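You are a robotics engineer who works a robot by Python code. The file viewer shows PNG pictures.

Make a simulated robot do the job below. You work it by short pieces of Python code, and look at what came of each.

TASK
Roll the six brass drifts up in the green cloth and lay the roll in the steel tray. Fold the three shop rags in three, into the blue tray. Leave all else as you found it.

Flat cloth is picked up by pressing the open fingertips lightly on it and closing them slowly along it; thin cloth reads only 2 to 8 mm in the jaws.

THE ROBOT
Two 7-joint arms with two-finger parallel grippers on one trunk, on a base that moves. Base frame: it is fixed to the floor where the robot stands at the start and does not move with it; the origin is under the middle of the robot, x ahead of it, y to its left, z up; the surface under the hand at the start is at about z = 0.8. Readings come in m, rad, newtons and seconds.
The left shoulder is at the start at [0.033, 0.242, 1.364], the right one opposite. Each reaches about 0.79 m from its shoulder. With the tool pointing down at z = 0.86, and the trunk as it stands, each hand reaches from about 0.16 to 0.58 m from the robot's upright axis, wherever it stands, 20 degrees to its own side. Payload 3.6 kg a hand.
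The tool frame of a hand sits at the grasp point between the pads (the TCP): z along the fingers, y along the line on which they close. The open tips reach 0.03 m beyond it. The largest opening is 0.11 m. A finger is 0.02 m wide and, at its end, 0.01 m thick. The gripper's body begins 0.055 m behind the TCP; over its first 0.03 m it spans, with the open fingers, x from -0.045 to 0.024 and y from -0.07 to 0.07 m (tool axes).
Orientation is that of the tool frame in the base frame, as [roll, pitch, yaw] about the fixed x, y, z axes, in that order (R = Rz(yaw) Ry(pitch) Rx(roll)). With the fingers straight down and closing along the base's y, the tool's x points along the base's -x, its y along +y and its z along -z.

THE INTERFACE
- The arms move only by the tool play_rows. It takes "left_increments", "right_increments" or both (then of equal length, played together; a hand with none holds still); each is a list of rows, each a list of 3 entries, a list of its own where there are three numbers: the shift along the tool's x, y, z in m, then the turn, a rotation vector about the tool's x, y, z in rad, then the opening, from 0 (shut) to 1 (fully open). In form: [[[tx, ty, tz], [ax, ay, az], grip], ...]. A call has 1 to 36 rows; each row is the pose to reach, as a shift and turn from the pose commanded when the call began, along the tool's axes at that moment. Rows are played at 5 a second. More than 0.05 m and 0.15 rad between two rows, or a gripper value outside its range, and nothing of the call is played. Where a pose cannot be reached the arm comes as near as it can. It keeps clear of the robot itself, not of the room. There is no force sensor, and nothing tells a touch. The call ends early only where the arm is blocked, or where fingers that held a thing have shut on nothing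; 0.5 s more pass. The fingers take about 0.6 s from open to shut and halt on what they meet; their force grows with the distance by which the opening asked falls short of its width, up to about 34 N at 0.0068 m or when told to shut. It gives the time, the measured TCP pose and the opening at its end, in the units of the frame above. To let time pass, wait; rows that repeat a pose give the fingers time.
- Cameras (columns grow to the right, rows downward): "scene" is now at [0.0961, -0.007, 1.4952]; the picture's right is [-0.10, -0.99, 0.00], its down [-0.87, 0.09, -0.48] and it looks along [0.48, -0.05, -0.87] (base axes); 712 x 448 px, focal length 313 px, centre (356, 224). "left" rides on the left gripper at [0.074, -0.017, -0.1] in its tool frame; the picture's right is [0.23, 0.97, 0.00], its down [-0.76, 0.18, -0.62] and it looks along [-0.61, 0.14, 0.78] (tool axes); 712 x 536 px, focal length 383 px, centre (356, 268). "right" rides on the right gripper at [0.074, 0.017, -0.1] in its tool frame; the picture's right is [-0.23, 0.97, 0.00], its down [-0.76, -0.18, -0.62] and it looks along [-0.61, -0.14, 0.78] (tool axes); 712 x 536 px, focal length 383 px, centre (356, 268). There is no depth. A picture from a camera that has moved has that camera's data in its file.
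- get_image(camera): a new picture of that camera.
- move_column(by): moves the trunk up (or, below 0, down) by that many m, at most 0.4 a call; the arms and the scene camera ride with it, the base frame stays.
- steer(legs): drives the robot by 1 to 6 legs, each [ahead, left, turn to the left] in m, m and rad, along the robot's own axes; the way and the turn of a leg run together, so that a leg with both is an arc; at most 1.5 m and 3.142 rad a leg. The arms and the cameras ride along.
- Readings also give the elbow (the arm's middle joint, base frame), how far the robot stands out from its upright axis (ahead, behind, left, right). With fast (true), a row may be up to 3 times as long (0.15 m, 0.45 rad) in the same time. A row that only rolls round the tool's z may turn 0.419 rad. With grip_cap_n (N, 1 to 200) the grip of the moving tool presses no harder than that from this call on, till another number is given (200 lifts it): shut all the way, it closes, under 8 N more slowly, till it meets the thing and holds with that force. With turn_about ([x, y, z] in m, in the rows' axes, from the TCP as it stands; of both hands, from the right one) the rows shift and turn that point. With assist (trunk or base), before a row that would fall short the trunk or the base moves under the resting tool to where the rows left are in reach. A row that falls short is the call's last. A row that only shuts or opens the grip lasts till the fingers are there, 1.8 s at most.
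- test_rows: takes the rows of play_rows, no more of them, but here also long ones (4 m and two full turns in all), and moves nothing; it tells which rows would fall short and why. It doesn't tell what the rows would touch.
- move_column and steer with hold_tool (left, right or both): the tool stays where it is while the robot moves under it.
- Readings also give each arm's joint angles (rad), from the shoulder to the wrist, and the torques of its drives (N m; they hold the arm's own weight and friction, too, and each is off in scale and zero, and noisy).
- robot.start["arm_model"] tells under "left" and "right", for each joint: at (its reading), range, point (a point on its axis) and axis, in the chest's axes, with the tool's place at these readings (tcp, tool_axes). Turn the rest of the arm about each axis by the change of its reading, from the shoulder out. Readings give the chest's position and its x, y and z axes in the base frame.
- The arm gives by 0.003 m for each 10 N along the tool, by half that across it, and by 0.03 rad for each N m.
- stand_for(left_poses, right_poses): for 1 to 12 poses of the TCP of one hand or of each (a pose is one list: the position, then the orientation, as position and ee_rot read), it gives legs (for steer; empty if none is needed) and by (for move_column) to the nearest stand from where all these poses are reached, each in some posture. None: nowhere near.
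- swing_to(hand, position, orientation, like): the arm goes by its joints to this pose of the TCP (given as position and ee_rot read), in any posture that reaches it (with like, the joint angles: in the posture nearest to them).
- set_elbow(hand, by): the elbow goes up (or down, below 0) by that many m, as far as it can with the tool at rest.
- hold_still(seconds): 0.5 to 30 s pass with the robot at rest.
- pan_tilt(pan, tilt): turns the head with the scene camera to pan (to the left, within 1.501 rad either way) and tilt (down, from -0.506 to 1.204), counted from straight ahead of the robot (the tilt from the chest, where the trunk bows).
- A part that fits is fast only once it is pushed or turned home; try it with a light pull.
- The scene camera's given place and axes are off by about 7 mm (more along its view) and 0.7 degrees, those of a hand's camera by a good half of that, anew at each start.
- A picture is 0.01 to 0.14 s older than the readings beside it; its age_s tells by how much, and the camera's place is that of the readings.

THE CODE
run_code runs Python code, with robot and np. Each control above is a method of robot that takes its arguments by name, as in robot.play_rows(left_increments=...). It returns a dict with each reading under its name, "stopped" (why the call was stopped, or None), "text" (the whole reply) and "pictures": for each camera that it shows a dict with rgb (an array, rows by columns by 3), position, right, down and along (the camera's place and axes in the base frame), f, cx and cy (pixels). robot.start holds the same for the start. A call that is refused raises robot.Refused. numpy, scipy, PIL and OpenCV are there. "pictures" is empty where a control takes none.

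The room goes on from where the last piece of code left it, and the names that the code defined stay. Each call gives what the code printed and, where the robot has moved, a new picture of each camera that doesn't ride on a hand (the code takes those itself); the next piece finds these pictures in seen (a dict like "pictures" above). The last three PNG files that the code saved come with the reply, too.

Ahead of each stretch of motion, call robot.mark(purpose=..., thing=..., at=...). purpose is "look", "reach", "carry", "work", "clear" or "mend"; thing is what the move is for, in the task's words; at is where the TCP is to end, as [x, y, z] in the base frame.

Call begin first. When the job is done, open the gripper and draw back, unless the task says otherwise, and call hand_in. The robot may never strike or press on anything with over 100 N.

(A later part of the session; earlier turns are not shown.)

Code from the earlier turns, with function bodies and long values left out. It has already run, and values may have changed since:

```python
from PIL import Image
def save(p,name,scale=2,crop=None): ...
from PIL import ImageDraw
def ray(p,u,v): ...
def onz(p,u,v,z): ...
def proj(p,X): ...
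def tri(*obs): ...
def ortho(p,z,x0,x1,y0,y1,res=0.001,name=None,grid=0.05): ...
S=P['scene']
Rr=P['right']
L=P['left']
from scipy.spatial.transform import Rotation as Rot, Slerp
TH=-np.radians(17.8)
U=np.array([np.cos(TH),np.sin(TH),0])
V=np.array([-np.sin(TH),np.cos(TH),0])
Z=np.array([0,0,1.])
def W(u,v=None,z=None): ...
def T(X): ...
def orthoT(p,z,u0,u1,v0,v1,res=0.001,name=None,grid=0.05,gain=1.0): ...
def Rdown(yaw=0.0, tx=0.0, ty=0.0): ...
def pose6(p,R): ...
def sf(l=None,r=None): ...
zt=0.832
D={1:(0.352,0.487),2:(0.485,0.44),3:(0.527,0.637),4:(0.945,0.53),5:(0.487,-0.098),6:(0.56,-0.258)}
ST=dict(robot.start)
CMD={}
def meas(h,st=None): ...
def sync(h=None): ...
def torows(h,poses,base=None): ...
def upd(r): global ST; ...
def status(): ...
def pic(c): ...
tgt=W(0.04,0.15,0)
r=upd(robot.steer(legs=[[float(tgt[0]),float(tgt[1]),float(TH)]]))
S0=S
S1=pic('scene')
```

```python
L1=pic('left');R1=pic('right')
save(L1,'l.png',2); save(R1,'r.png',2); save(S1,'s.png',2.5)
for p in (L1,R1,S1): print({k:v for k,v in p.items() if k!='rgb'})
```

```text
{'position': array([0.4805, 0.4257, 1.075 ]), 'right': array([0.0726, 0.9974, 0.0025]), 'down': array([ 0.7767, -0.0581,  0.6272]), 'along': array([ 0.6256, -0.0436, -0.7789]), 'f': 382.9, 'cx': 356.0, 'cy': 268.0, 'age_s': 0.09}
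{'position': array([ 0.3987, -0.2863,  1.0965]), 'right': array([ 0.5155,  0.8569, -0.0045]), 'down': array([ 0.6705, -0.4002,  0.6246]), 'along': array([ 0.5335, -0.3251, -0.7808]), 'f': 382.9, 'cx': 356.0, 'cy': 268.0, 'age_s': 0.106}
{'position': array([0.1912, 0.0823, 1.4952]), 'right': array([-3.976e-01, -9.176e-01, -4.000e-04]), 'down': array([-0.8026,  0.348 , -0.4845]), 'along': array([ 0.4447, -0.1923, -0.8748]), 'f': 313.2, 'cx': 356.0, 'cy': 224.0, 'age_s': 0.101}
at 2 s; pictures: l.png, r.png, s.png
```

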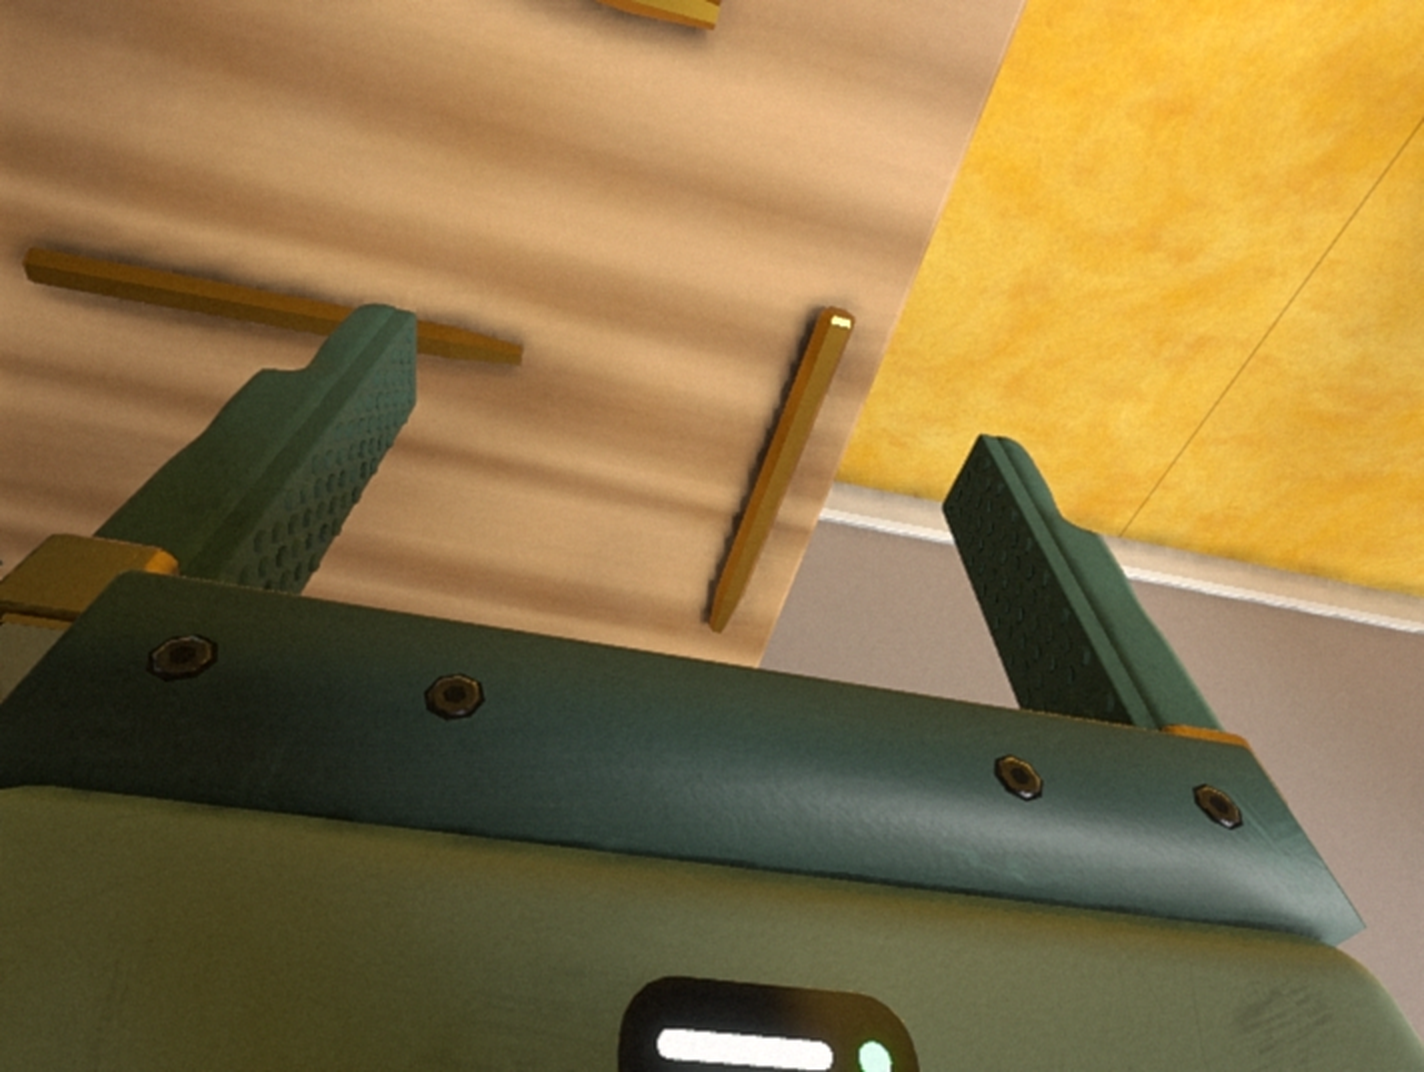

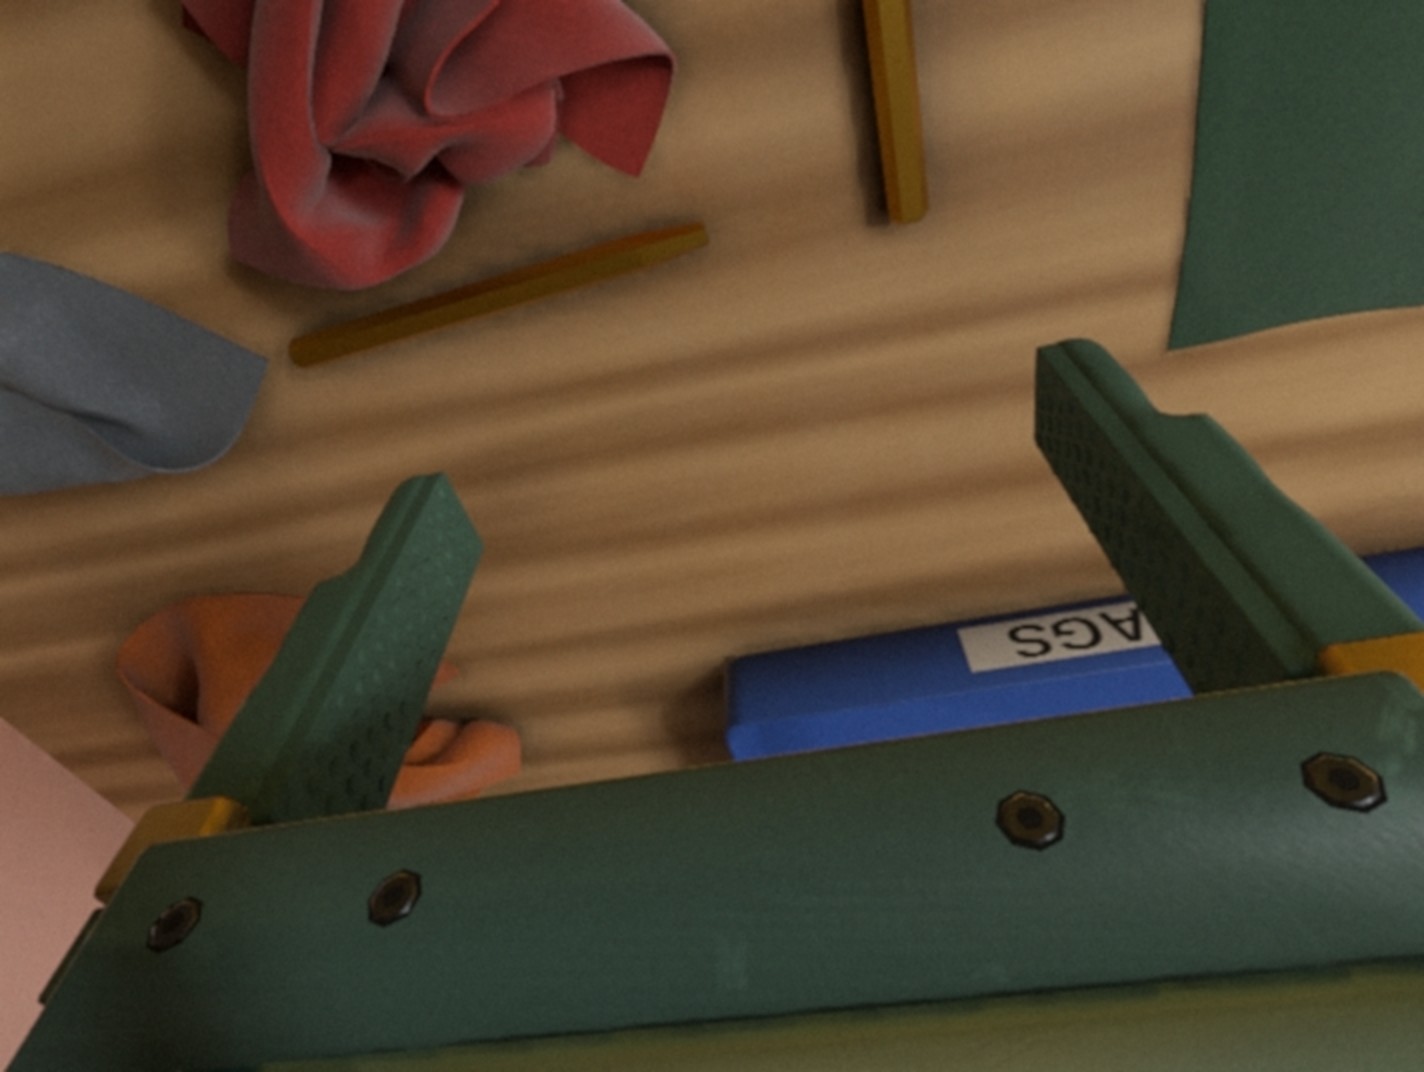

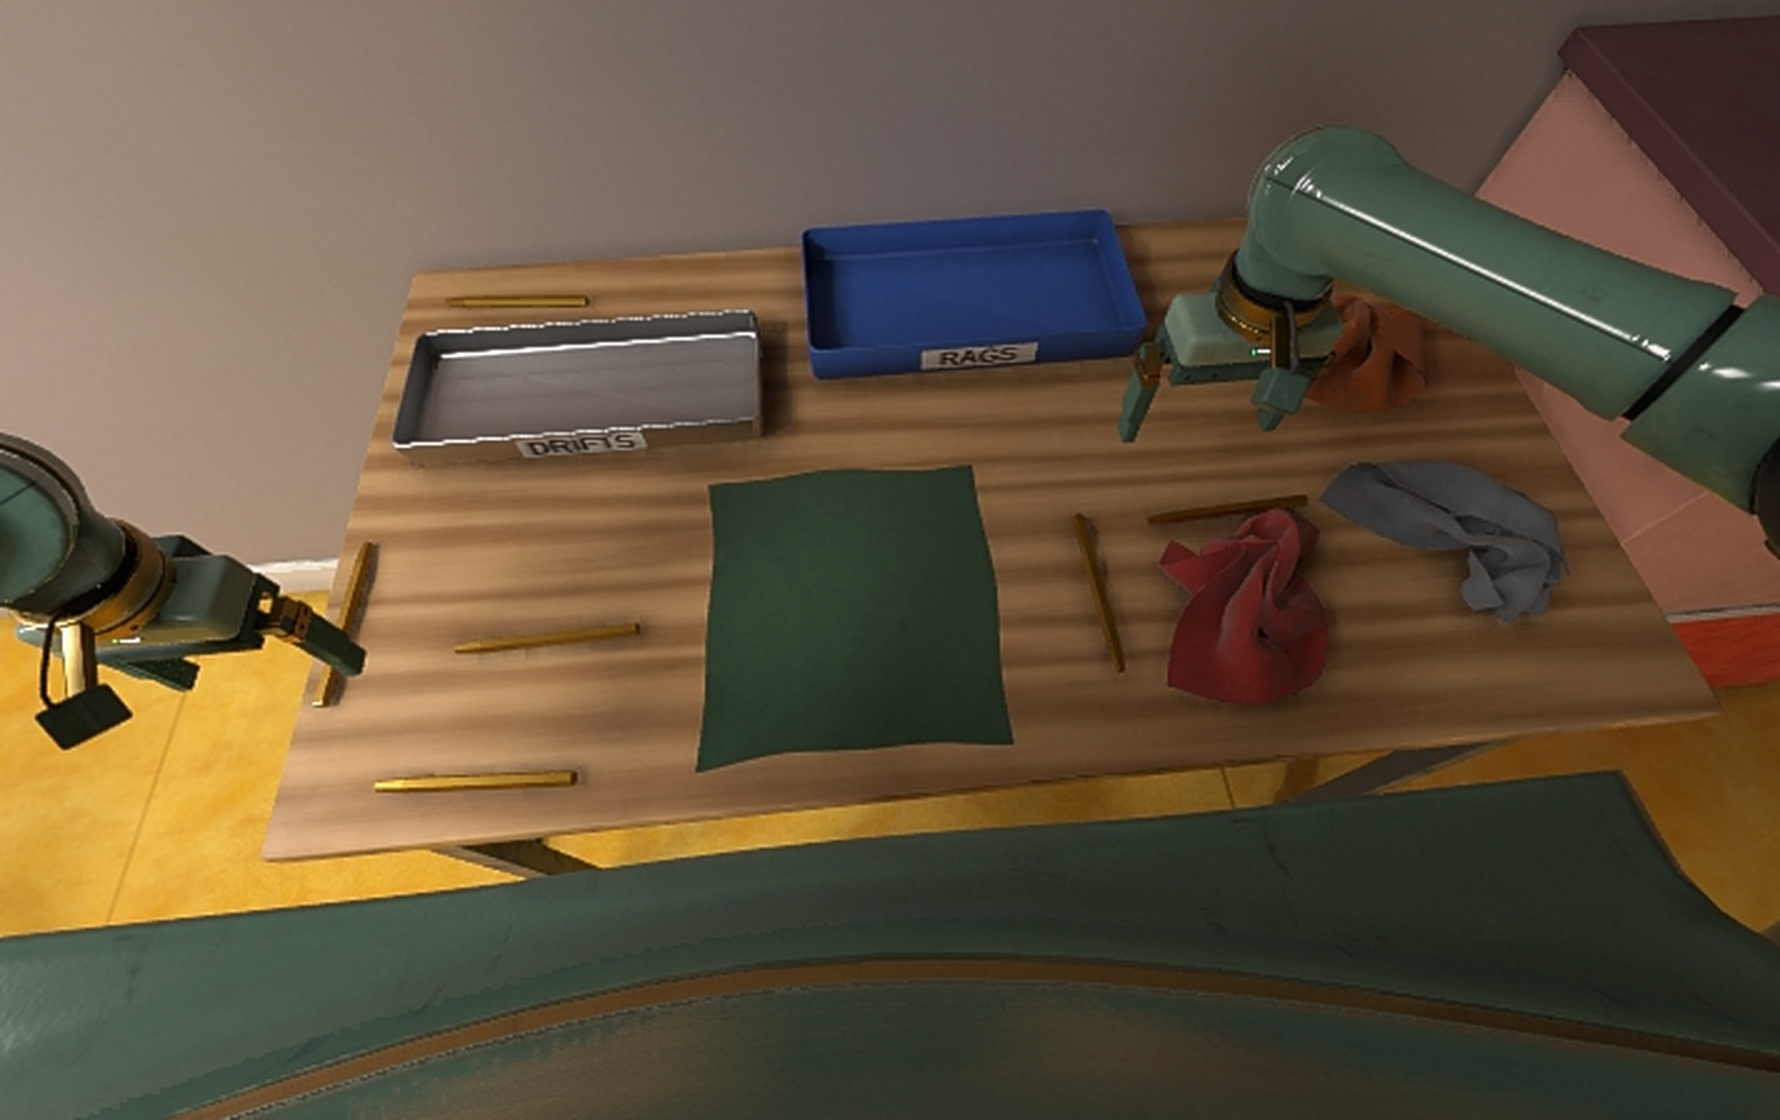

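```python
from scipy.optimize import least_squares
L0=L;R0p=Rr
def camR(p): 
    M=np.stack([p['right'],p['down'],p['along']],1); u_,_,vt=np.linalg.svd(M); return u_@vt
def corr(p,e):
    M=camR(p); q=dict(p); q['position']=p['position']+M@e[:3]; M=M@Rot.from_rotvec(e[3:6]).as_matrix()
    q['right'],q['down'],q['along']=M.T; return q
views={'S0':(S0,'scene',2.5,0),'S1':(S1,'scene',2.5,1),'L0':(L0,'left',1.5,0),'L1':(L1,'left',2,1),'R0':(R0p,'right',1.5,0),'R1':(R1,'right',2,1)}
OBS={'S0':dict(d1t=(406,570),d1b=(567,608),d2t=(505,478),d2b=(662,500),d3t=(466,372),d3b=(388,491),d4t=(597,188),d4b=(714,211),d5b=(1094,509),d5t=(1085,662),d6t=(1163,533),d6b=(1337,553),gc=(1351,557),FL=(763,396),FR=(1009,438),NR=(958,697),NL=(667,635)),
'S1':dict(d1t=(375,786),d1b=(577,777),d2t=(456,649),d2b=(640,628),d3t=(369,543),d3b=(321,704),d4t=(447,302),d4b=(588,301),d5b=(1078,515),d5t=(1121,670),d6t=(1148,520),d6b=(1307,499),gc=(1319,498),FL=(709,486),FR=(972,465),NR=(1013,744),NL=(696,771)),
'L0':dict(d1t=(481,419)),
'L1':dict(d1t=(717,15),d2t=(522,354),d2b=(27,264),d3b=(839,314),d3t=(717,629)),
'R0':dict(d6t=(496,146),d6b=(124,135),gc=(101,132),d5b=(645,182)),
'R1':dict(d6t=(707,234),d6b=(292,353),gc=(268,358),d5b=(908,216),FR=(1168,351))}
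pl,Rl,_=meas('left');pr,Rr_,_=meas('right')
FIX=[('L1',pl+Rl@[0.01,-0.055,0.03],(414,313)),('L1',pl+Rl@[-0.01,-0.055,0.03],(416,403)),('L1',pl+Rl@[0.01,0.055,0.03],(982,435)),('L1',pl+Rl@[-0.01,0.055,0.03],(944,510)),
('R1',pr+Rr_@[0.01,-0.055,0.03],(441,473)),('R1',pr+Rr_@[-0.01,-0.055,0.03],(484,546)),('R1',pr+Rr_@[0.01,0.055,0.03],(1037,348)),('R1',pr+Rr_@[-0.01,0.055,0.03],(1036,440))]
for v,X,uv in FIX: print(v,(proj(views[v][0],X)*views[v][2]).round(0),uv)
for X in [pr+Rr_@[0.01,0.058,0.03],pr+Rr_@[0.01,-0.058,0.03],pl+Rl@[0.01,-0.058,0.03],pl+Rl@[0.01,0.058,0.03]]: print((proj(S1,X)*2.5).round(0))
names=sorted({k for o in OBS.values() for k in o})
def hgt(n): return 0.006 if n[0]=='d' else 0.002
x0=np.concatenate([np.zeros(18),[0.8],np.zeros(3)]+[onz(S1,*np.array(OBS['S1'][n])/2.5,0.8)[:2] for n in names])
ci={'scene':0,'left':6,'right':12}
def res(x):
    out=[]
    for c,i in ci.items():
        k=1 if c=='scene' else 0.55
        out+=list(x[i:i+3]/(0.005*k))+list(x[i+3:i+6]/(0.008*k))
    out+=list(x[19:22]/[0.006,0.006,0.006])
    for v,o in OBS.items():
        p,c,s,stand=views[v]; q=corr(p,x[ci[c]:ci[c]+6])
        for n,uv in o.items():
            j=22+2*names.index(n); X=np.array([x[j],x[j+1],x[18]+hgt(n)])
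            if stand==0: X=Rot.from_rotvec([0,0,x[21]]).apply(X)+[x[19],x[20],0]
            out+=list((proj(q,X)-np.array(uv)/s)/(0.5 if c=='scene' else 1.5))
    for v,X,uv in FIX:
        p,c,s,stand=views[v]; q=corr(p,x[ci[c]:ci[c]+6]); out+=list((proj(q,X)-np.array(uv)/s)/3)
    return np.array(out)
sol=least_squares(res,x0); x=sol.x
print(sol.cost,len(sol.fun)); print(x[:18].reshape(3,6).round(4),x[18:22].round(4))
C=np.linalg.inv(sol.jac.T@sol.jac); print('sd z',np.sqrt(C[18,18]))
PT={n:T([x[22+2*i],x[23+2*i],x[18]+hgt(n)]) for i,n in enumerate(names)}
for n in names: print(n,PT[n].round(4))
for i in range(1,7): print(i,np.linalg.norm(PT[f'd{i}t']-PT[f'd{i}b']).round(4))
```

```text
L1 [421. 308.] (414, 313)
L1 [421. 407.] (416, 403)
L1 [998. 432.] (982, 435)
L1 [955. 511.] (944, 510)
R1 [426. 432.] (441, 473)
R1 [469. 512.] (484, 546)
R1 [999. 311.] (1037, 348)
R1 [999. 408.] (1036, 440)
[1141.  452.]
[1276.  441.]
[351. 689.]
[187. 705.]
21.66240097251763 135
[[ 0.0053  0.004  -0.0036 -0.0091  0.0021  0.    ]
 [ 0.002   0.0001 -0.0016 -0.0002 -0.0008  0.0027]
 [-0.0045 -0.0068  0.004   0.0023 -0.0001 -0.0021]] [7.961e-01 2.100e-03 3.000e-04 1.000e-03]
sd z 0.001470394699877021
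FL [0.6367 0.2772 0.7981]
FR [ 0.6361 -0.0065  0.7981]
NL [0.3334 0.2853 0.7981]
NR [0.3296 0.0012 0.7981]
d1b [0.3381 0.3883 0.8021]
d1t [0.3464 0.5622 0.8021]
d2b [0.4758 0.3402 0.8021]
d2t [0.4699 0.5138 0.8021]
d3b [0.4272 0.6275 0.8021]
d3t [0.5979 0.6217 0.8021]
d4b [0.923  0.4273 0.8021]
d4t [0.9368 0.5983 0.8021]
d5b [ 0.5585 -0.1056  0.8021]
d5t [ 0.3872 -0.1107  0.8021]
d6b [ 0.5558 -0.3516  0.8021]
d6t [ 0.5469 -0.1779  0.8021]
gc [ 0.557  -0.3661  0.7981]
1 0.1741
2 0.1737
3 0.1708
4 0.1716
5 0.1714
6 0.174
at 2 s; pictures: none, as the robot has not moved
```

```python
CAL={c:x[i:i+6].copy() for c,i in ci.items()}
ZT=0.796
def pic(c):
    p=robot.get_image(camera=c)['pictures'][c]; q=corr(p,CAL[c]); q['raw']=p; q['cam']=c; return q
AM=robot.start['arm_model']
def fk_chest(h,q):
    m=AM[h]; R=np.eye(3); t=np.zeros(3); pts=[];axs=[]
    for i in range(7):
        a=np.array(m['axis'][i]);a=a/np.linalg.norm(a);p=np.array(m['point'][i])
        pts.append(R@p+t);axs.append(R@a)
        Ri=Rot.from_rotvec(a*(q[i]-m['at'][i])).as_matrix()
        t=t+R@(p-Ri@p); R=R@Ri
    return R@np.array(m['tcp'])+t,R@np.array(m['tool_axes']).T,np.array(pts),np.array(axs)
def chest(): return np.array(ST['chest position']),np.array(ST['chest axes']).T
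def fk(h,q,ch=None):
    c,Rc=ch or chest(); p,R,pts,axs=fk_chest(h,q); return c+Rc@p,Rc@R,c+pts@Rc.T,axs@Rc.T
for h in ['left','right']:
    p,R,pts,axs=fk(h,ST[h+'_joint angles']); print(p-meas(h)[0],Rot.from_matrix(R.T@meas(h)[1]).as_rotvec().round(3))
robot.mark(purpose='reach',thing='brass drifts',at=[float(x) for x in W(0.342,0.475,0.83)])
r=upd(robot.move_column(by=-0.15,hold_tool='both')); print(r['text']); status()
```

```text
[-0.00081042 -0.0003964  -0.00026969] [-0.001 -0.001 -0.002]
[-0.00123606 -0.00052848 -0.00010185] [-0.002 -0.001 -0.001]
clock: 5.0
left_position: [0.5562, 0.4207, 0.9751]
left_ee_rot: [3.136, 0.005, 2.836]
left_opening: 0.11
left_joint angles: [0.23, 1.662, -0.326, 2.166, 1.988, -1.593, 1.056]
left_joint torques: [6.38, 9.49, 6.79, 0.16, 0.02, 0.0, -0.05]
left_elbow: [0.355, 0.619, 1.233]
right_position: [0.4641, -0.3265, 0.9963]
right_ee_rot: [-3.14, 0.0, 2.827]
right_opening: 0.11
right_joint angles: [1.312, 0.99, -1.143, 1.794, 2.119, -2.124, 1.485]
right_joint torques: [12.86, 2.02, 7.22, 0.86, -0.13, 0.16, -0.02]
right_elbow: [0.1921, -0.422, 1.1509]
trunk travel left (down, up): [-0.328, 0.435]
robot x, y, heading: [0.1022, 0.1187, -0.308]
stands out: [0.53, 0.31, 0.62, 0.56]
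chest position: [0.1459, 0.1047, 1.2141]
chest axes: [[0.9461, -0.2989, -0.1248], [0.3012, 0.9536, 0.0001], [0.119, -0.0376, 0.9922]]
head pan, tilt: [-0.103, 1.065]
left T [0.401  0.5706 0.9751] open 0.11 err [ 0.6  0.2 -0.2] ang 0.004 q [0.23, 1.662, -0.326, 2.166, 1.988, -1.593, 1.056]
right T [ 0.5417 -0.169   0.9963] open 0.11 err [1.1 0.1 0.6] ang 0.003 q [1.312, 0.99, -1.143, 1.794, 2.119, -2.124, 1.485]
base T [0.061 0.144] head 0.2 chest [0.107 0.144 1.214] t 5.0
at 5 s; pictures: scene
```

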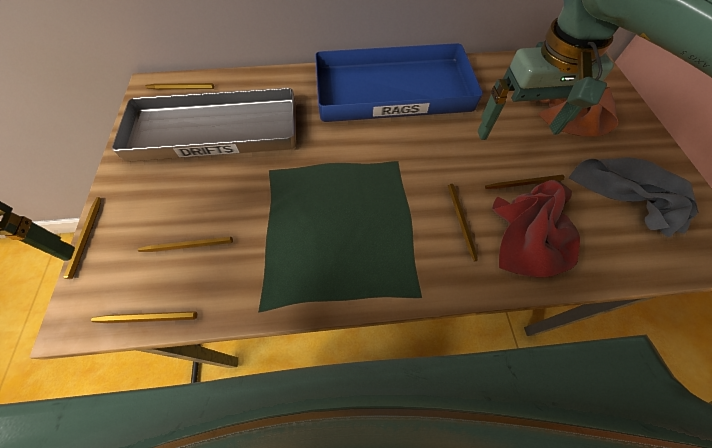

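```python
from scipy.interpolate import PchipInterpolator, CubicHermiteSpline
def wp(p=None,R=None,g=None,v=0.22,n=None,stop=False):
    return dict(p=None if p is None else W(p),R=R,g=None if g is None else g/0.11,v=v,n=n,stop=stop)
def _build(P_,R_,G_,ns,stops):
    t=np.concatenate([[0],np.cumsum(ns)]).astype(float)
    Pt=T(np.array(P_))
    d=PchipInterpolator(t,Pt).derivative()(t) if len(t)>2 else np.zeros_like(Pt)
    sl=np.diff(Pt,axis=0)/np.diff(t)[:,None]
    d[0]=0.6*sl[0]; d[-1]=0.4*sl[-1]
    for i,s in enumerate(stops):
        if s: d[i+1]=0.3*sl[i]*(i==len(stops)-1)
    sp=CubicHermiteSpline(t,Pt,d)
    out=[]
    for i,n in enumerate(ns):
        rv=Rot.from_matrix(R_[i].T@R_[i+1]).as_rotvec()
        for k in range(1,n+1):
            f=k/n
            out.append((W(sp(t[i]+k)),R_[i]@Rot.from_rotvec(rv*f).as_matrix(),G_[i]+(G_[i+1]-G_[i])*f,i))
    return out
def knots(h,wps,start=None):
    p,R,g=start or CMD[h]; P_=[p];R_=[R];G_=[g];ns=[]
    for w in wps:
        P_.append(P_[-1] if w['p'] is None else w['p']);R_.append(R_[-1] if w['R'] is None else w['R']);G_.append(G_[-1] if w['g'] is None else w['g'])
        dist=np.linalg.norm(P_[-1]-P_[-2]);ang=np.linalg.norm(Rot.from_matrix(R_[-2].T@R_[-1]).as_rotvec())
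        ns.append(int(max(w['n'] or 1,np.ceil(dist/(w['v']*0.2)-1e-6),np.ceil(ang/0.145))))
    return P_,R_,G_,ns,[w['stop'] for w in wps]
def trajs(plan,together=False,start=None):
    K={h:list(knots(h,w,start and start[h])) for h,w in plan.items()}
    for it in range(60):
        if together:
            m=np.max([k[3] for k in K.values()],0)
            for k in K.values(): k[3]=[int(a) for a in m]
        O={h:_build(*k) for h,k in K.items()}; ok=True
        for h,o in O.items():
            prev=K[h][0][0]; bad=set()
            for p,R,g,i in o:
                if np.linalg.norm(p-prev)>0.049: bad.add(i)
                prev=p
            for i in bad: K[h][3][i]+=1; ok=False
        if ok: break
    return {h:[x[:3] for x in o] for h,o in O.items()}
def pad(TR):
    n=max(len(t) for t in TR.values())
    return {h:t+[t[-1]]*(n-len(t)) for h,t in TR.items()},n
def test(TR):
    TR,n=pad(TR); idx=sorted(set(np.linspace(0,n-1,min(n,36)).round().astype(int)))
    r=robot.test_rows(**{h+'_increments':torows(h,[t[i] for i in idx]) for h,t in TR.items()})
    bad=any('fall short' in k and v for k,v in r.items() if k not in('text','pictures') and not (isinstance(v,str) and v.lower().startswith(('no','none'))))
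    return (not bad),r['text'],n
def play(TR,check=True,**kw):
    TR,n=pad(TR)
    if check:
        ok,txt,_=test(TR)
        if not ok: print('NOT PLAYED',n,txt); raise RuntimeError('unreachable')
    nch=int(np.ceil(n/36)); edges=np.linspace(0,n,nch+1).round().astype(int)
    for a,b in zip(edges[:-1],edges[1:]):
        r=upd(robot.play_rows(**{h+'_increments':torows(h,t[a:b]) for h,t in TR.items()},**kw))
        for h,t in TR.items(): CMD[h]=list(t[b-1])
        if r.get('stopped') or 'short' in r['text']:
            print(r['text']); 
            for h in TR: sync(h)
            raise RuntimeError('stopped')
    return r
def go(left=None,right=None,together=False,check=True,dry=False,**kw):
    plan={h:w for h,w in (('left',left),('right',right)) if w}
    TR=trajs(plan,together)
    if dry: print(test(TR)); return TR
    return play(TR,check,**kw)
def mark(purpose,thing,at): robot.mark(purpose=purpose,thing=thing,at=[float(a) for a in W(at)])
def drift(i):
    b,t=PT[f'd{i}b'],PT[f'd{i}t']; d=(t-b)/np.linalg.norm(t-b); c=(b+t)/2-0.003*d
    return c,np.degrees(np.arctan2(d[1],d[0]))
sync()
for i in range(1,7): print(i,drift(i))
c3,a3=drift(3);c5,a5=drift(5)
Lw=[wp([c3[0],c3[1],0.875],Rdown(a3),0.045)]
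Rw=[wp([c5[0],c5[1],0.875],Rdown(a5+180),0.045)]
go(Lw,Rw,together=True,dry=True)
mark('reach','brass drifts',[c3[0],c3[1],0.828])
r=go(Lw,Rw,together=True); print(r['text']); status()
L2=pic('left');R2=pic('right')
def overlay(p,pts,name,scale=2,crop=None,gain=1.0):
    rgb=p['rgb'] if gain==1 else (255*(p['rgb']/255.)**(1/gain)).astype(np.uint8)
    im=Image.fromarray(rgb); ox=oy=0
    if crop: im=im.crop(crop); ox,oy=crop[:2]
    im=im.resize((int(im.width*scale),int(im.height*scale)),Image.LANCZOS); d=ImageDraw.Draw(im)
    for X in pts:
        u,v=(proj(p,X)-[ox,oy])*scale; d.line([(u-5,v),(u+5,v)],fill=(255,0,255)); d.line([(u,v-5),(u,v+5)],fill=(255,0,255))
    if name: im.save(name)
    return im
def tips(h):
    p,R,o=meas(h); return [p+R@[sx*0.01,sy*o/2,0.03] for sx in(1,-1) for sy in (1,-1)]
overlay(L2,tips('left')+[W(v) for v in PT.values()],'l.png',1.5);overlay(R2,tips('right')+[W(v) for v in PT.values()],'r.png',1.5)
```

```text
1 (array([0.34214062, 0.47227977, 0.8020915 ]), np.float64(87.26225428053989))
2 (array([0.47295315, 0.42396886, 0.8020915 ]), np.float64(91.92906583180104))
3 (array([0.50958361, 0.62470268, 0.8020915 ]), np.float64(-1.9440776051462358))
4 (array([0.92970565, 0.50979945, 0.8020915 ]), np.float64(85.38815382675794))
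5 (array([ 0.47586559, -0.10806163,  0.8020915 ]), np.float64(-178.32786919896085))
6 (array([ 0.55150753, -0.26774631,  0.8020915 ]), np.float64(92.92611144618327))
(True, 'every row is in reach', 4)
clock: 6.3
left_position: [0.675, 0.4388, 0.8746]
left_ee_rot: [-3.137, -0.003, 2.803]
left_opening: 0.0452
left_joint angles: [0.55, 1.014, -0.401, 1.518, 1.726, -1.99, 0.787]
left_joint torques: [10.32, 9.29, 7.06, 3.56, -0.09, 0.09, -0.06]
left_elbow: [0.4068, 0.547, 1.0639]
right_position: [0.4186, -0.2486, 0.8743]
right_ee_rot: [-3.14, 0.0, 2.862]
right_opening: 0.0449
right_joint angles: [1.011, 0.942, -1.218, 1.986, 1.716, -1.85, 1.541]
right_joint torques: [10.91, 3.38, 6.72, 1.74, 0.08, 0.2, -0.04]
right_elbow: [0.178, -0.407, 1.0899]
left joints allow a turn about the tool's z of: [3.84, -2.269]
right joints allow a turn about the tool's z of: [1.396, -4.538]
trunk travel left (down, up): [-0.328, 0.435]
robot x, y, heading: [0.1022, 0.1187, -0.308]
stands out: [0.51, 0.31, 0.57, 0.55]
chest position: [0.1454, 0.1049, 1.2142]
chest axes: [[0.9462, -0.2989, -0.1243], [0.3013, 0.9535, 0.0], [0.1185, -0.0374, 0.9922]]
head pan, tilt: [-0.103, 1.065]
left T [0.5085 0.6241 0.8746] open 0.0452 err [-1.  -0.6 -0.4] ang 0.008 q [0.55, 1.014, -0.401, 1.518, 1.726, -1.99, 0.787]
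right T [ 0.4746 -0.1087  0.8743] open 0.0449 err [-1.3 -0.7 -0.7] ang 0.002 q [1.011, 0.942, -1.218, 1.986, 1.716, -1.85, 1.541]
base T [0.061 0.144] head 0.2 chest [0.106 0.144 1.214] t 6.3
at 6 s; pictures: scene, l.png, r.png
```

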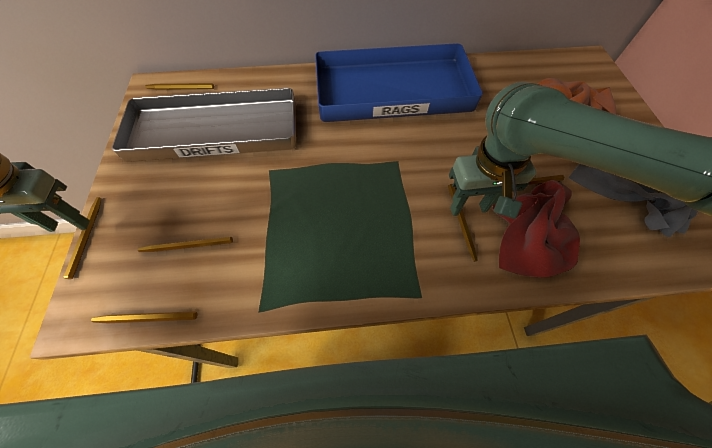

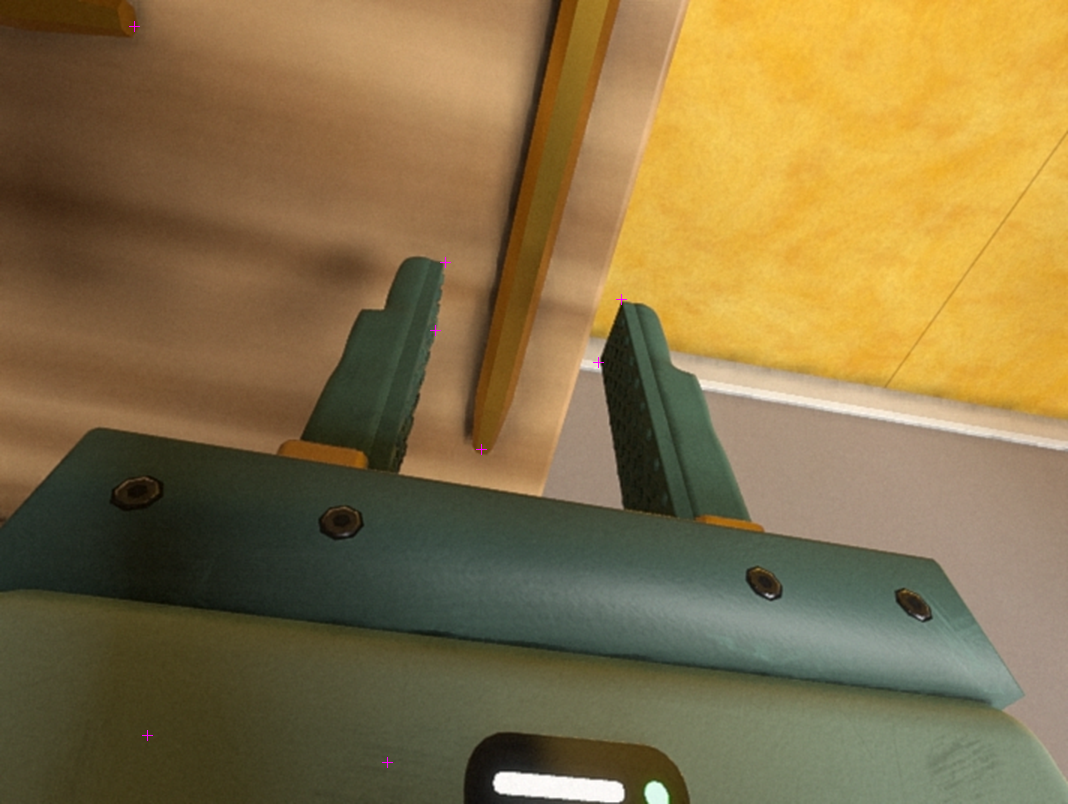

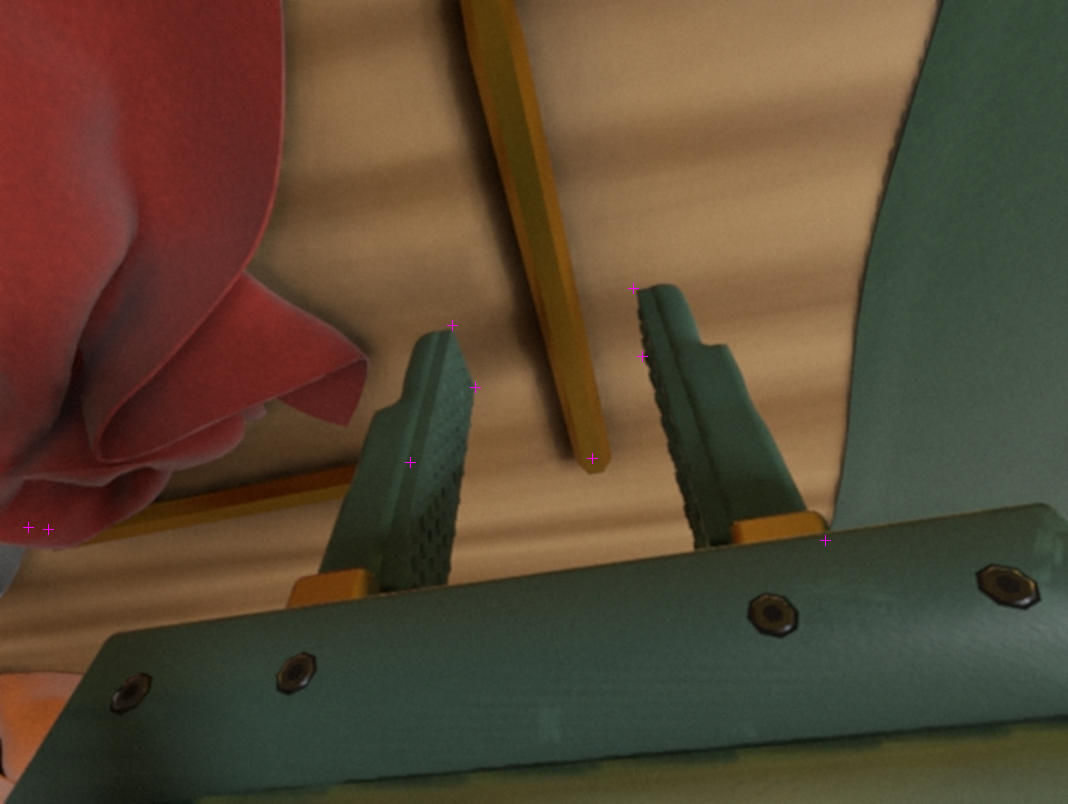

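```python
zg=ZT+0.033
Lw=[wp([c3[0]+0.001,c3[1],zg],v=0.12,stop=True),wp(g=0.0,n=1)]
Rw=[wp([c5[0]+0.002,c5[1],zg],v=0.12,stop=True),wp(g=0.0,n=1)]
r=go(Lw,Rw,together=True); status()
L3=pic('left');R3=pic('right')
overlay(L3,tips('left')+[W(v) for v in PT.values()],'l.png',1.5);overlay(R3,tips('right')+[W(v) for v in PT.values()],'r.png',1.5)
```

```text
STOPPED: stopped in row 3 (left hand): the arm was blocked; the commanded pose is now the measured one
clock: 7.8
left_position: [0.6774, 0.4387, 0.8333]
left_ee_rot: [3.14, 0.005, 2.798]
left_opening: 0.0277
left_joint angles: [0.515, 0.949, -0.407, 1.436, 1.595, -1.874, 0.679]
left_joint torques: [9.24, 8.3, 6.19, 3.04, -0.12, -0.01, -0.11]
left_elbow: [0.404, 0.535, 1.045]
right_position: [0.4217, -0.2494, 0.8313]
right_ee_rot: [-3.138, -0.002, 2.862]
right_opening: 0.0129
right_joint angles: [0.93, 0.897, -1.225, 1.89, 1.592, -1.756, 1.457]
right_joint torques: [10.07, 3.77, 5.46, 2.1, -0.26, 0.19, -0.01]
right_elbow: [0.1779, -0.397, 1.0689]
left joints allow a turn about the tool's z of: [3.665, -2.269]
right joints allow a turn about the tool's z of: [1.396, -4.363]
trunk travel left (down, up): [-0.328, 0.435]
robot x, y, heading: [0.1022, 0.1188, -0.308]
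stands out: [0.51, 0.31, 0.56, 0.54]
chest position: [0.1452, 0.1048, 1.2141]
chest axes: [[0.9461, -0.2991, -0.1243], [0.3014, 0.9535, 0.0], [0.1185, -0.0374, 0.9922]]
head pan, tilt: [-0.103, 1.065]
stopped in row 3 (left hand): the arm was blocked; the commanded pose is now the measured one
Traceback (most recent call last):
  File "code11", line 5, in <module>
    r=go(Lw,Rw,together=True); status()
  File "code10", line 69, in go
    return play(TR,check,**kw)
  File "code10", line 63, in play
    raise RuntimeError('stopped')
RuntimeError: stopped
at 8 s; pictures: scene
```

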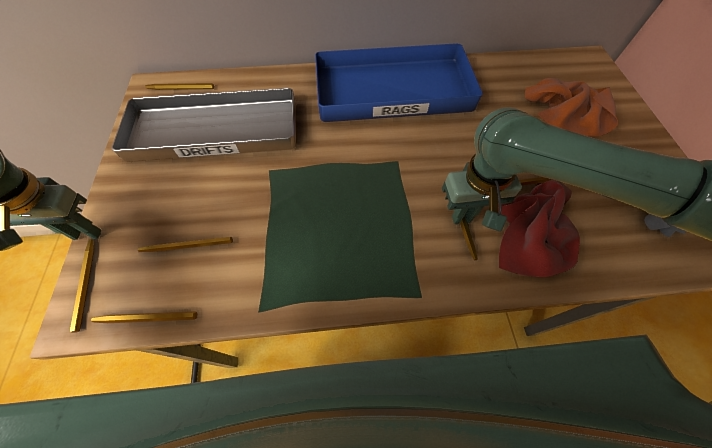

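```python
status()
L3=pic('left');R3=pic('right');S3=pic('scene')
overlay(L3,tips('left')+[W(v) for v in PT.values()],'l.png',1.5);overlay(R3,tips('right')+[W(v) for v in PT.values()],'r.png',1.5)
overlay(S3,tips('left')+tips('right')+[W(v) for v in PT.values()],'s.png',2.5)
```

```text
left T [0.5109 0.6248 0.8333] open 0.0277 err [0. 0. 0.] ang 0.0 q [0.515, 0.949, -0.407, 1.436, 1.595, -1.874, 0.679]
right T [ 0.4778 -0.1085  0.8313] open 0.0129 err [0. 0. 0.] ang 0.0 q [0.93, 0.897, -1.225, 1.89, 1.592, -1.756, 1.457]
base T [0.061 0.144] head 0.2 chest [0.106 0.144 1.214] t 7.8
at 8 s; pictures: l.png, r.png, s.png
```

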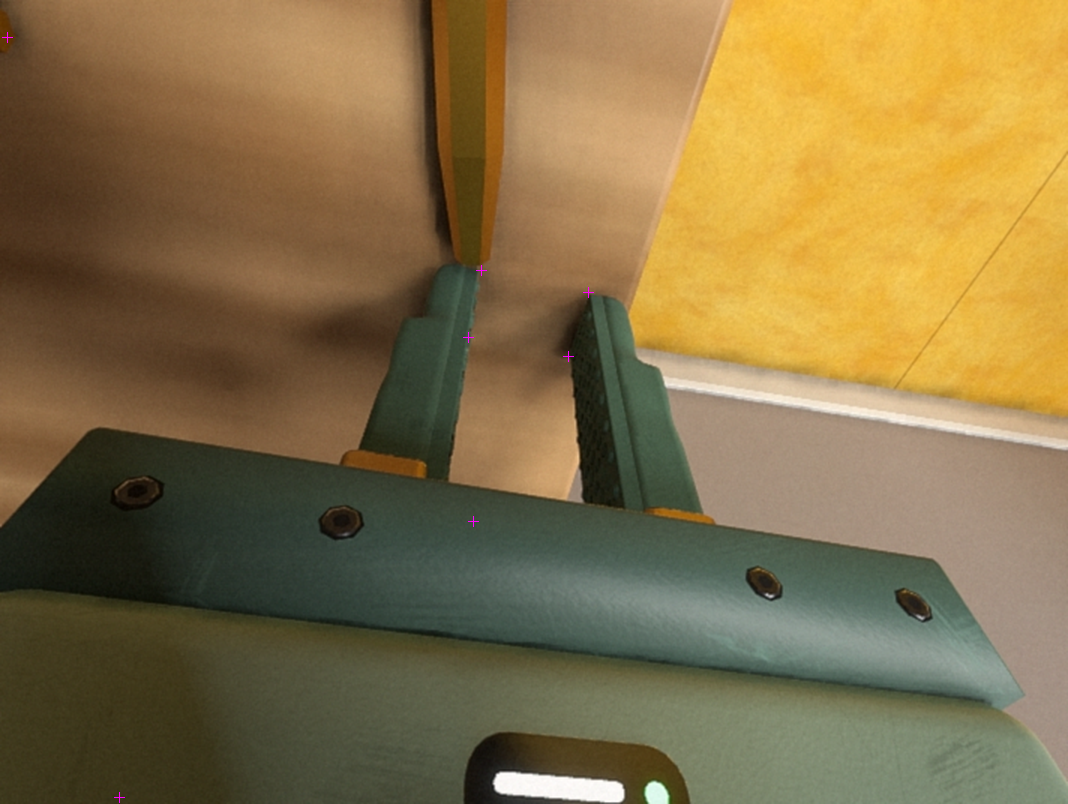

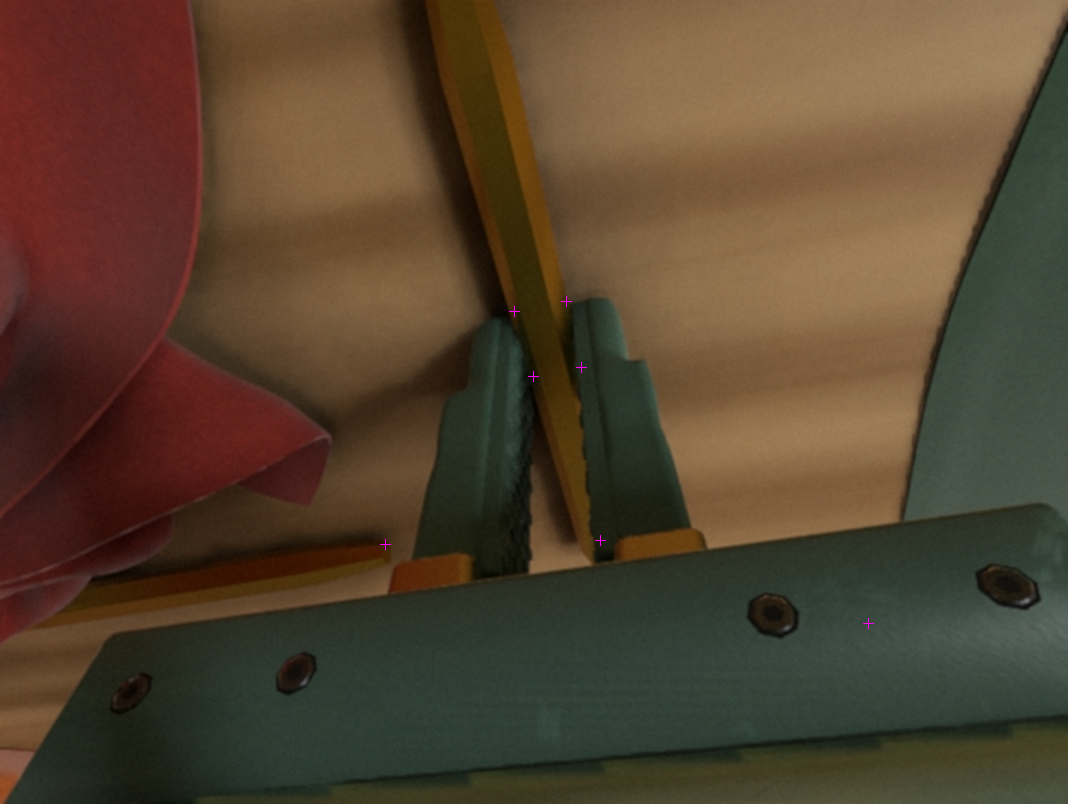

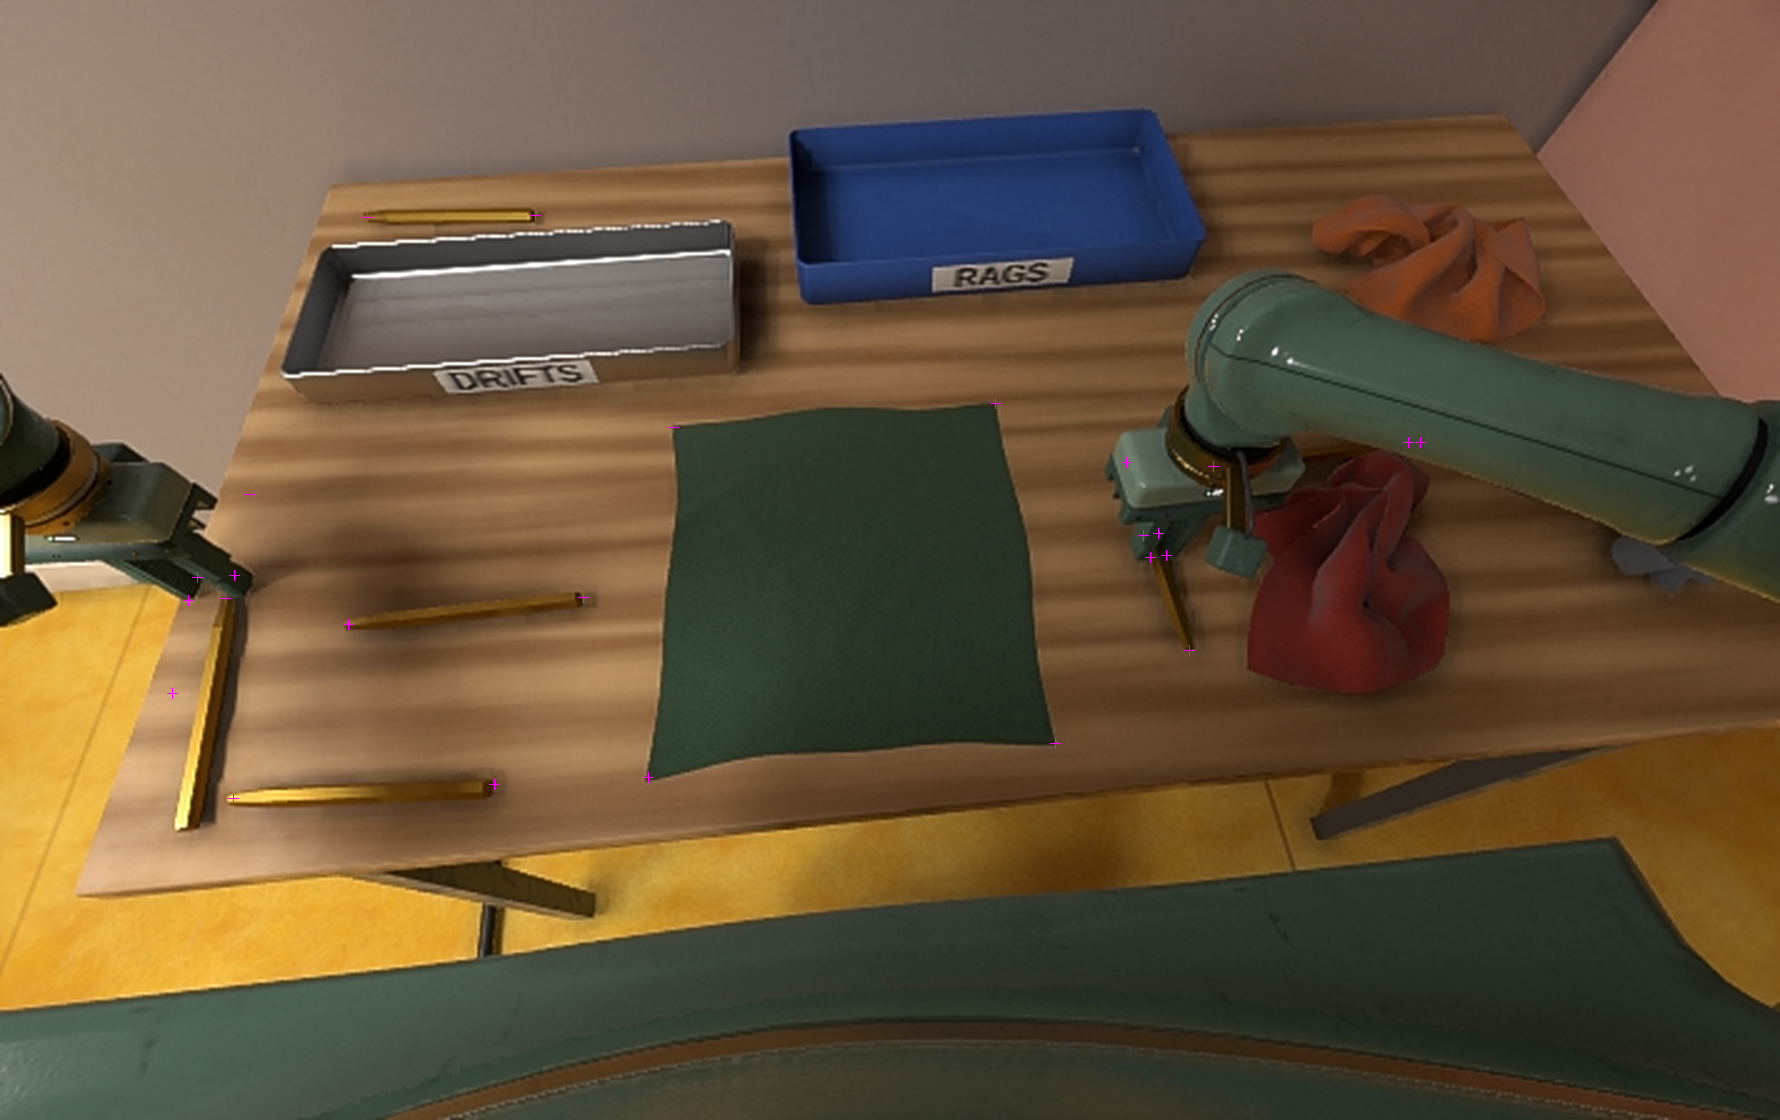

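```python
from scipy.ndimage import gaussian_filter
def orthoA(p,z,u0,u1,v0,v1,res):
    return np.array(orthoT(p,z,u0,u1,v0,v1,res,grid=0)).astype(float)
def zscan(pa,pb,box,res=0.0005,s1=2,s2=14,zs=np.arange(0.785,0.812,0.001)):
    out=[]
    for z in zs:
        f=[]
        for p in (pa,pb):
            g=np.log(orthoA(p,z,*box,res).sum(-1)+10); g=gaussian_filter(g,s1)-gaussian_filter(g,s2); f.append(g[10:-10,10:-10])
        out.append(np.corrcoef(f[0].ravel(),f[1].ravel())[0,1])
    i=int(np.argmax(out)); return round(zs[i],4),round(out[i],3)
L1c=corr(L1,CAL['left']);R1c=corr(R1,CAL['right']);S1c=corr(S1,CAL['scene'])
box=(0.48,0.58,0.50,0.56)
print(zscan(L1c,L2,box),zscan(L2,L3,(0.48,0.56,0.52,0.58)))
print(zscan(R1c,R2,(0.50,0.58,-0.06,0.02)),zscan(R2,R3,(0.44,0.55,-0.06,0.0)))
ims=[orthoT(p,ZT+0.006,0.38,0.66,0.46,0.70,0.0005,grid=0.02) for p in (L1c,L2,L3)]
Image.fromarray(np.hstack([np.array(i) for i in ims])).save('l.png')
ims=[orthoT(p,ZT+0.006,0.38,0.66,-0.22,0.02,0.0005,grid=0.02) for p in (R1c,R2,R3)]
Image.fromarray(np.hstack([np.array(i) for i in ims])).save('r.png')
print(T(onz(S3,229/2.5,600/2.5,ZT+0.006)),T(onz(S3,186/2.5,828/2.5,ZT+0.006)),T(onz(L3,471/1.5,262/1.5,ZT+0.008)),T(onz(L3,469/1.5,5/1.5,ZT+0.006)))
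```

```text
(np.float64(0.807), np.float64(0.9)) (np.float64(0.803), np.float64(0.459))
(np.float64(0.812), np.float64(0.233)) (np.float64(0.797), np.float64(0.86))
[0.49998746 0.60960272 0.802     ] [0.32955519 0.58766527 0.802     ] [0.49854051 0.60861478 0.804     ] [0.44742327 0.60163338 0.802     ]
at 8 s; pictures: l.png, r.png
```

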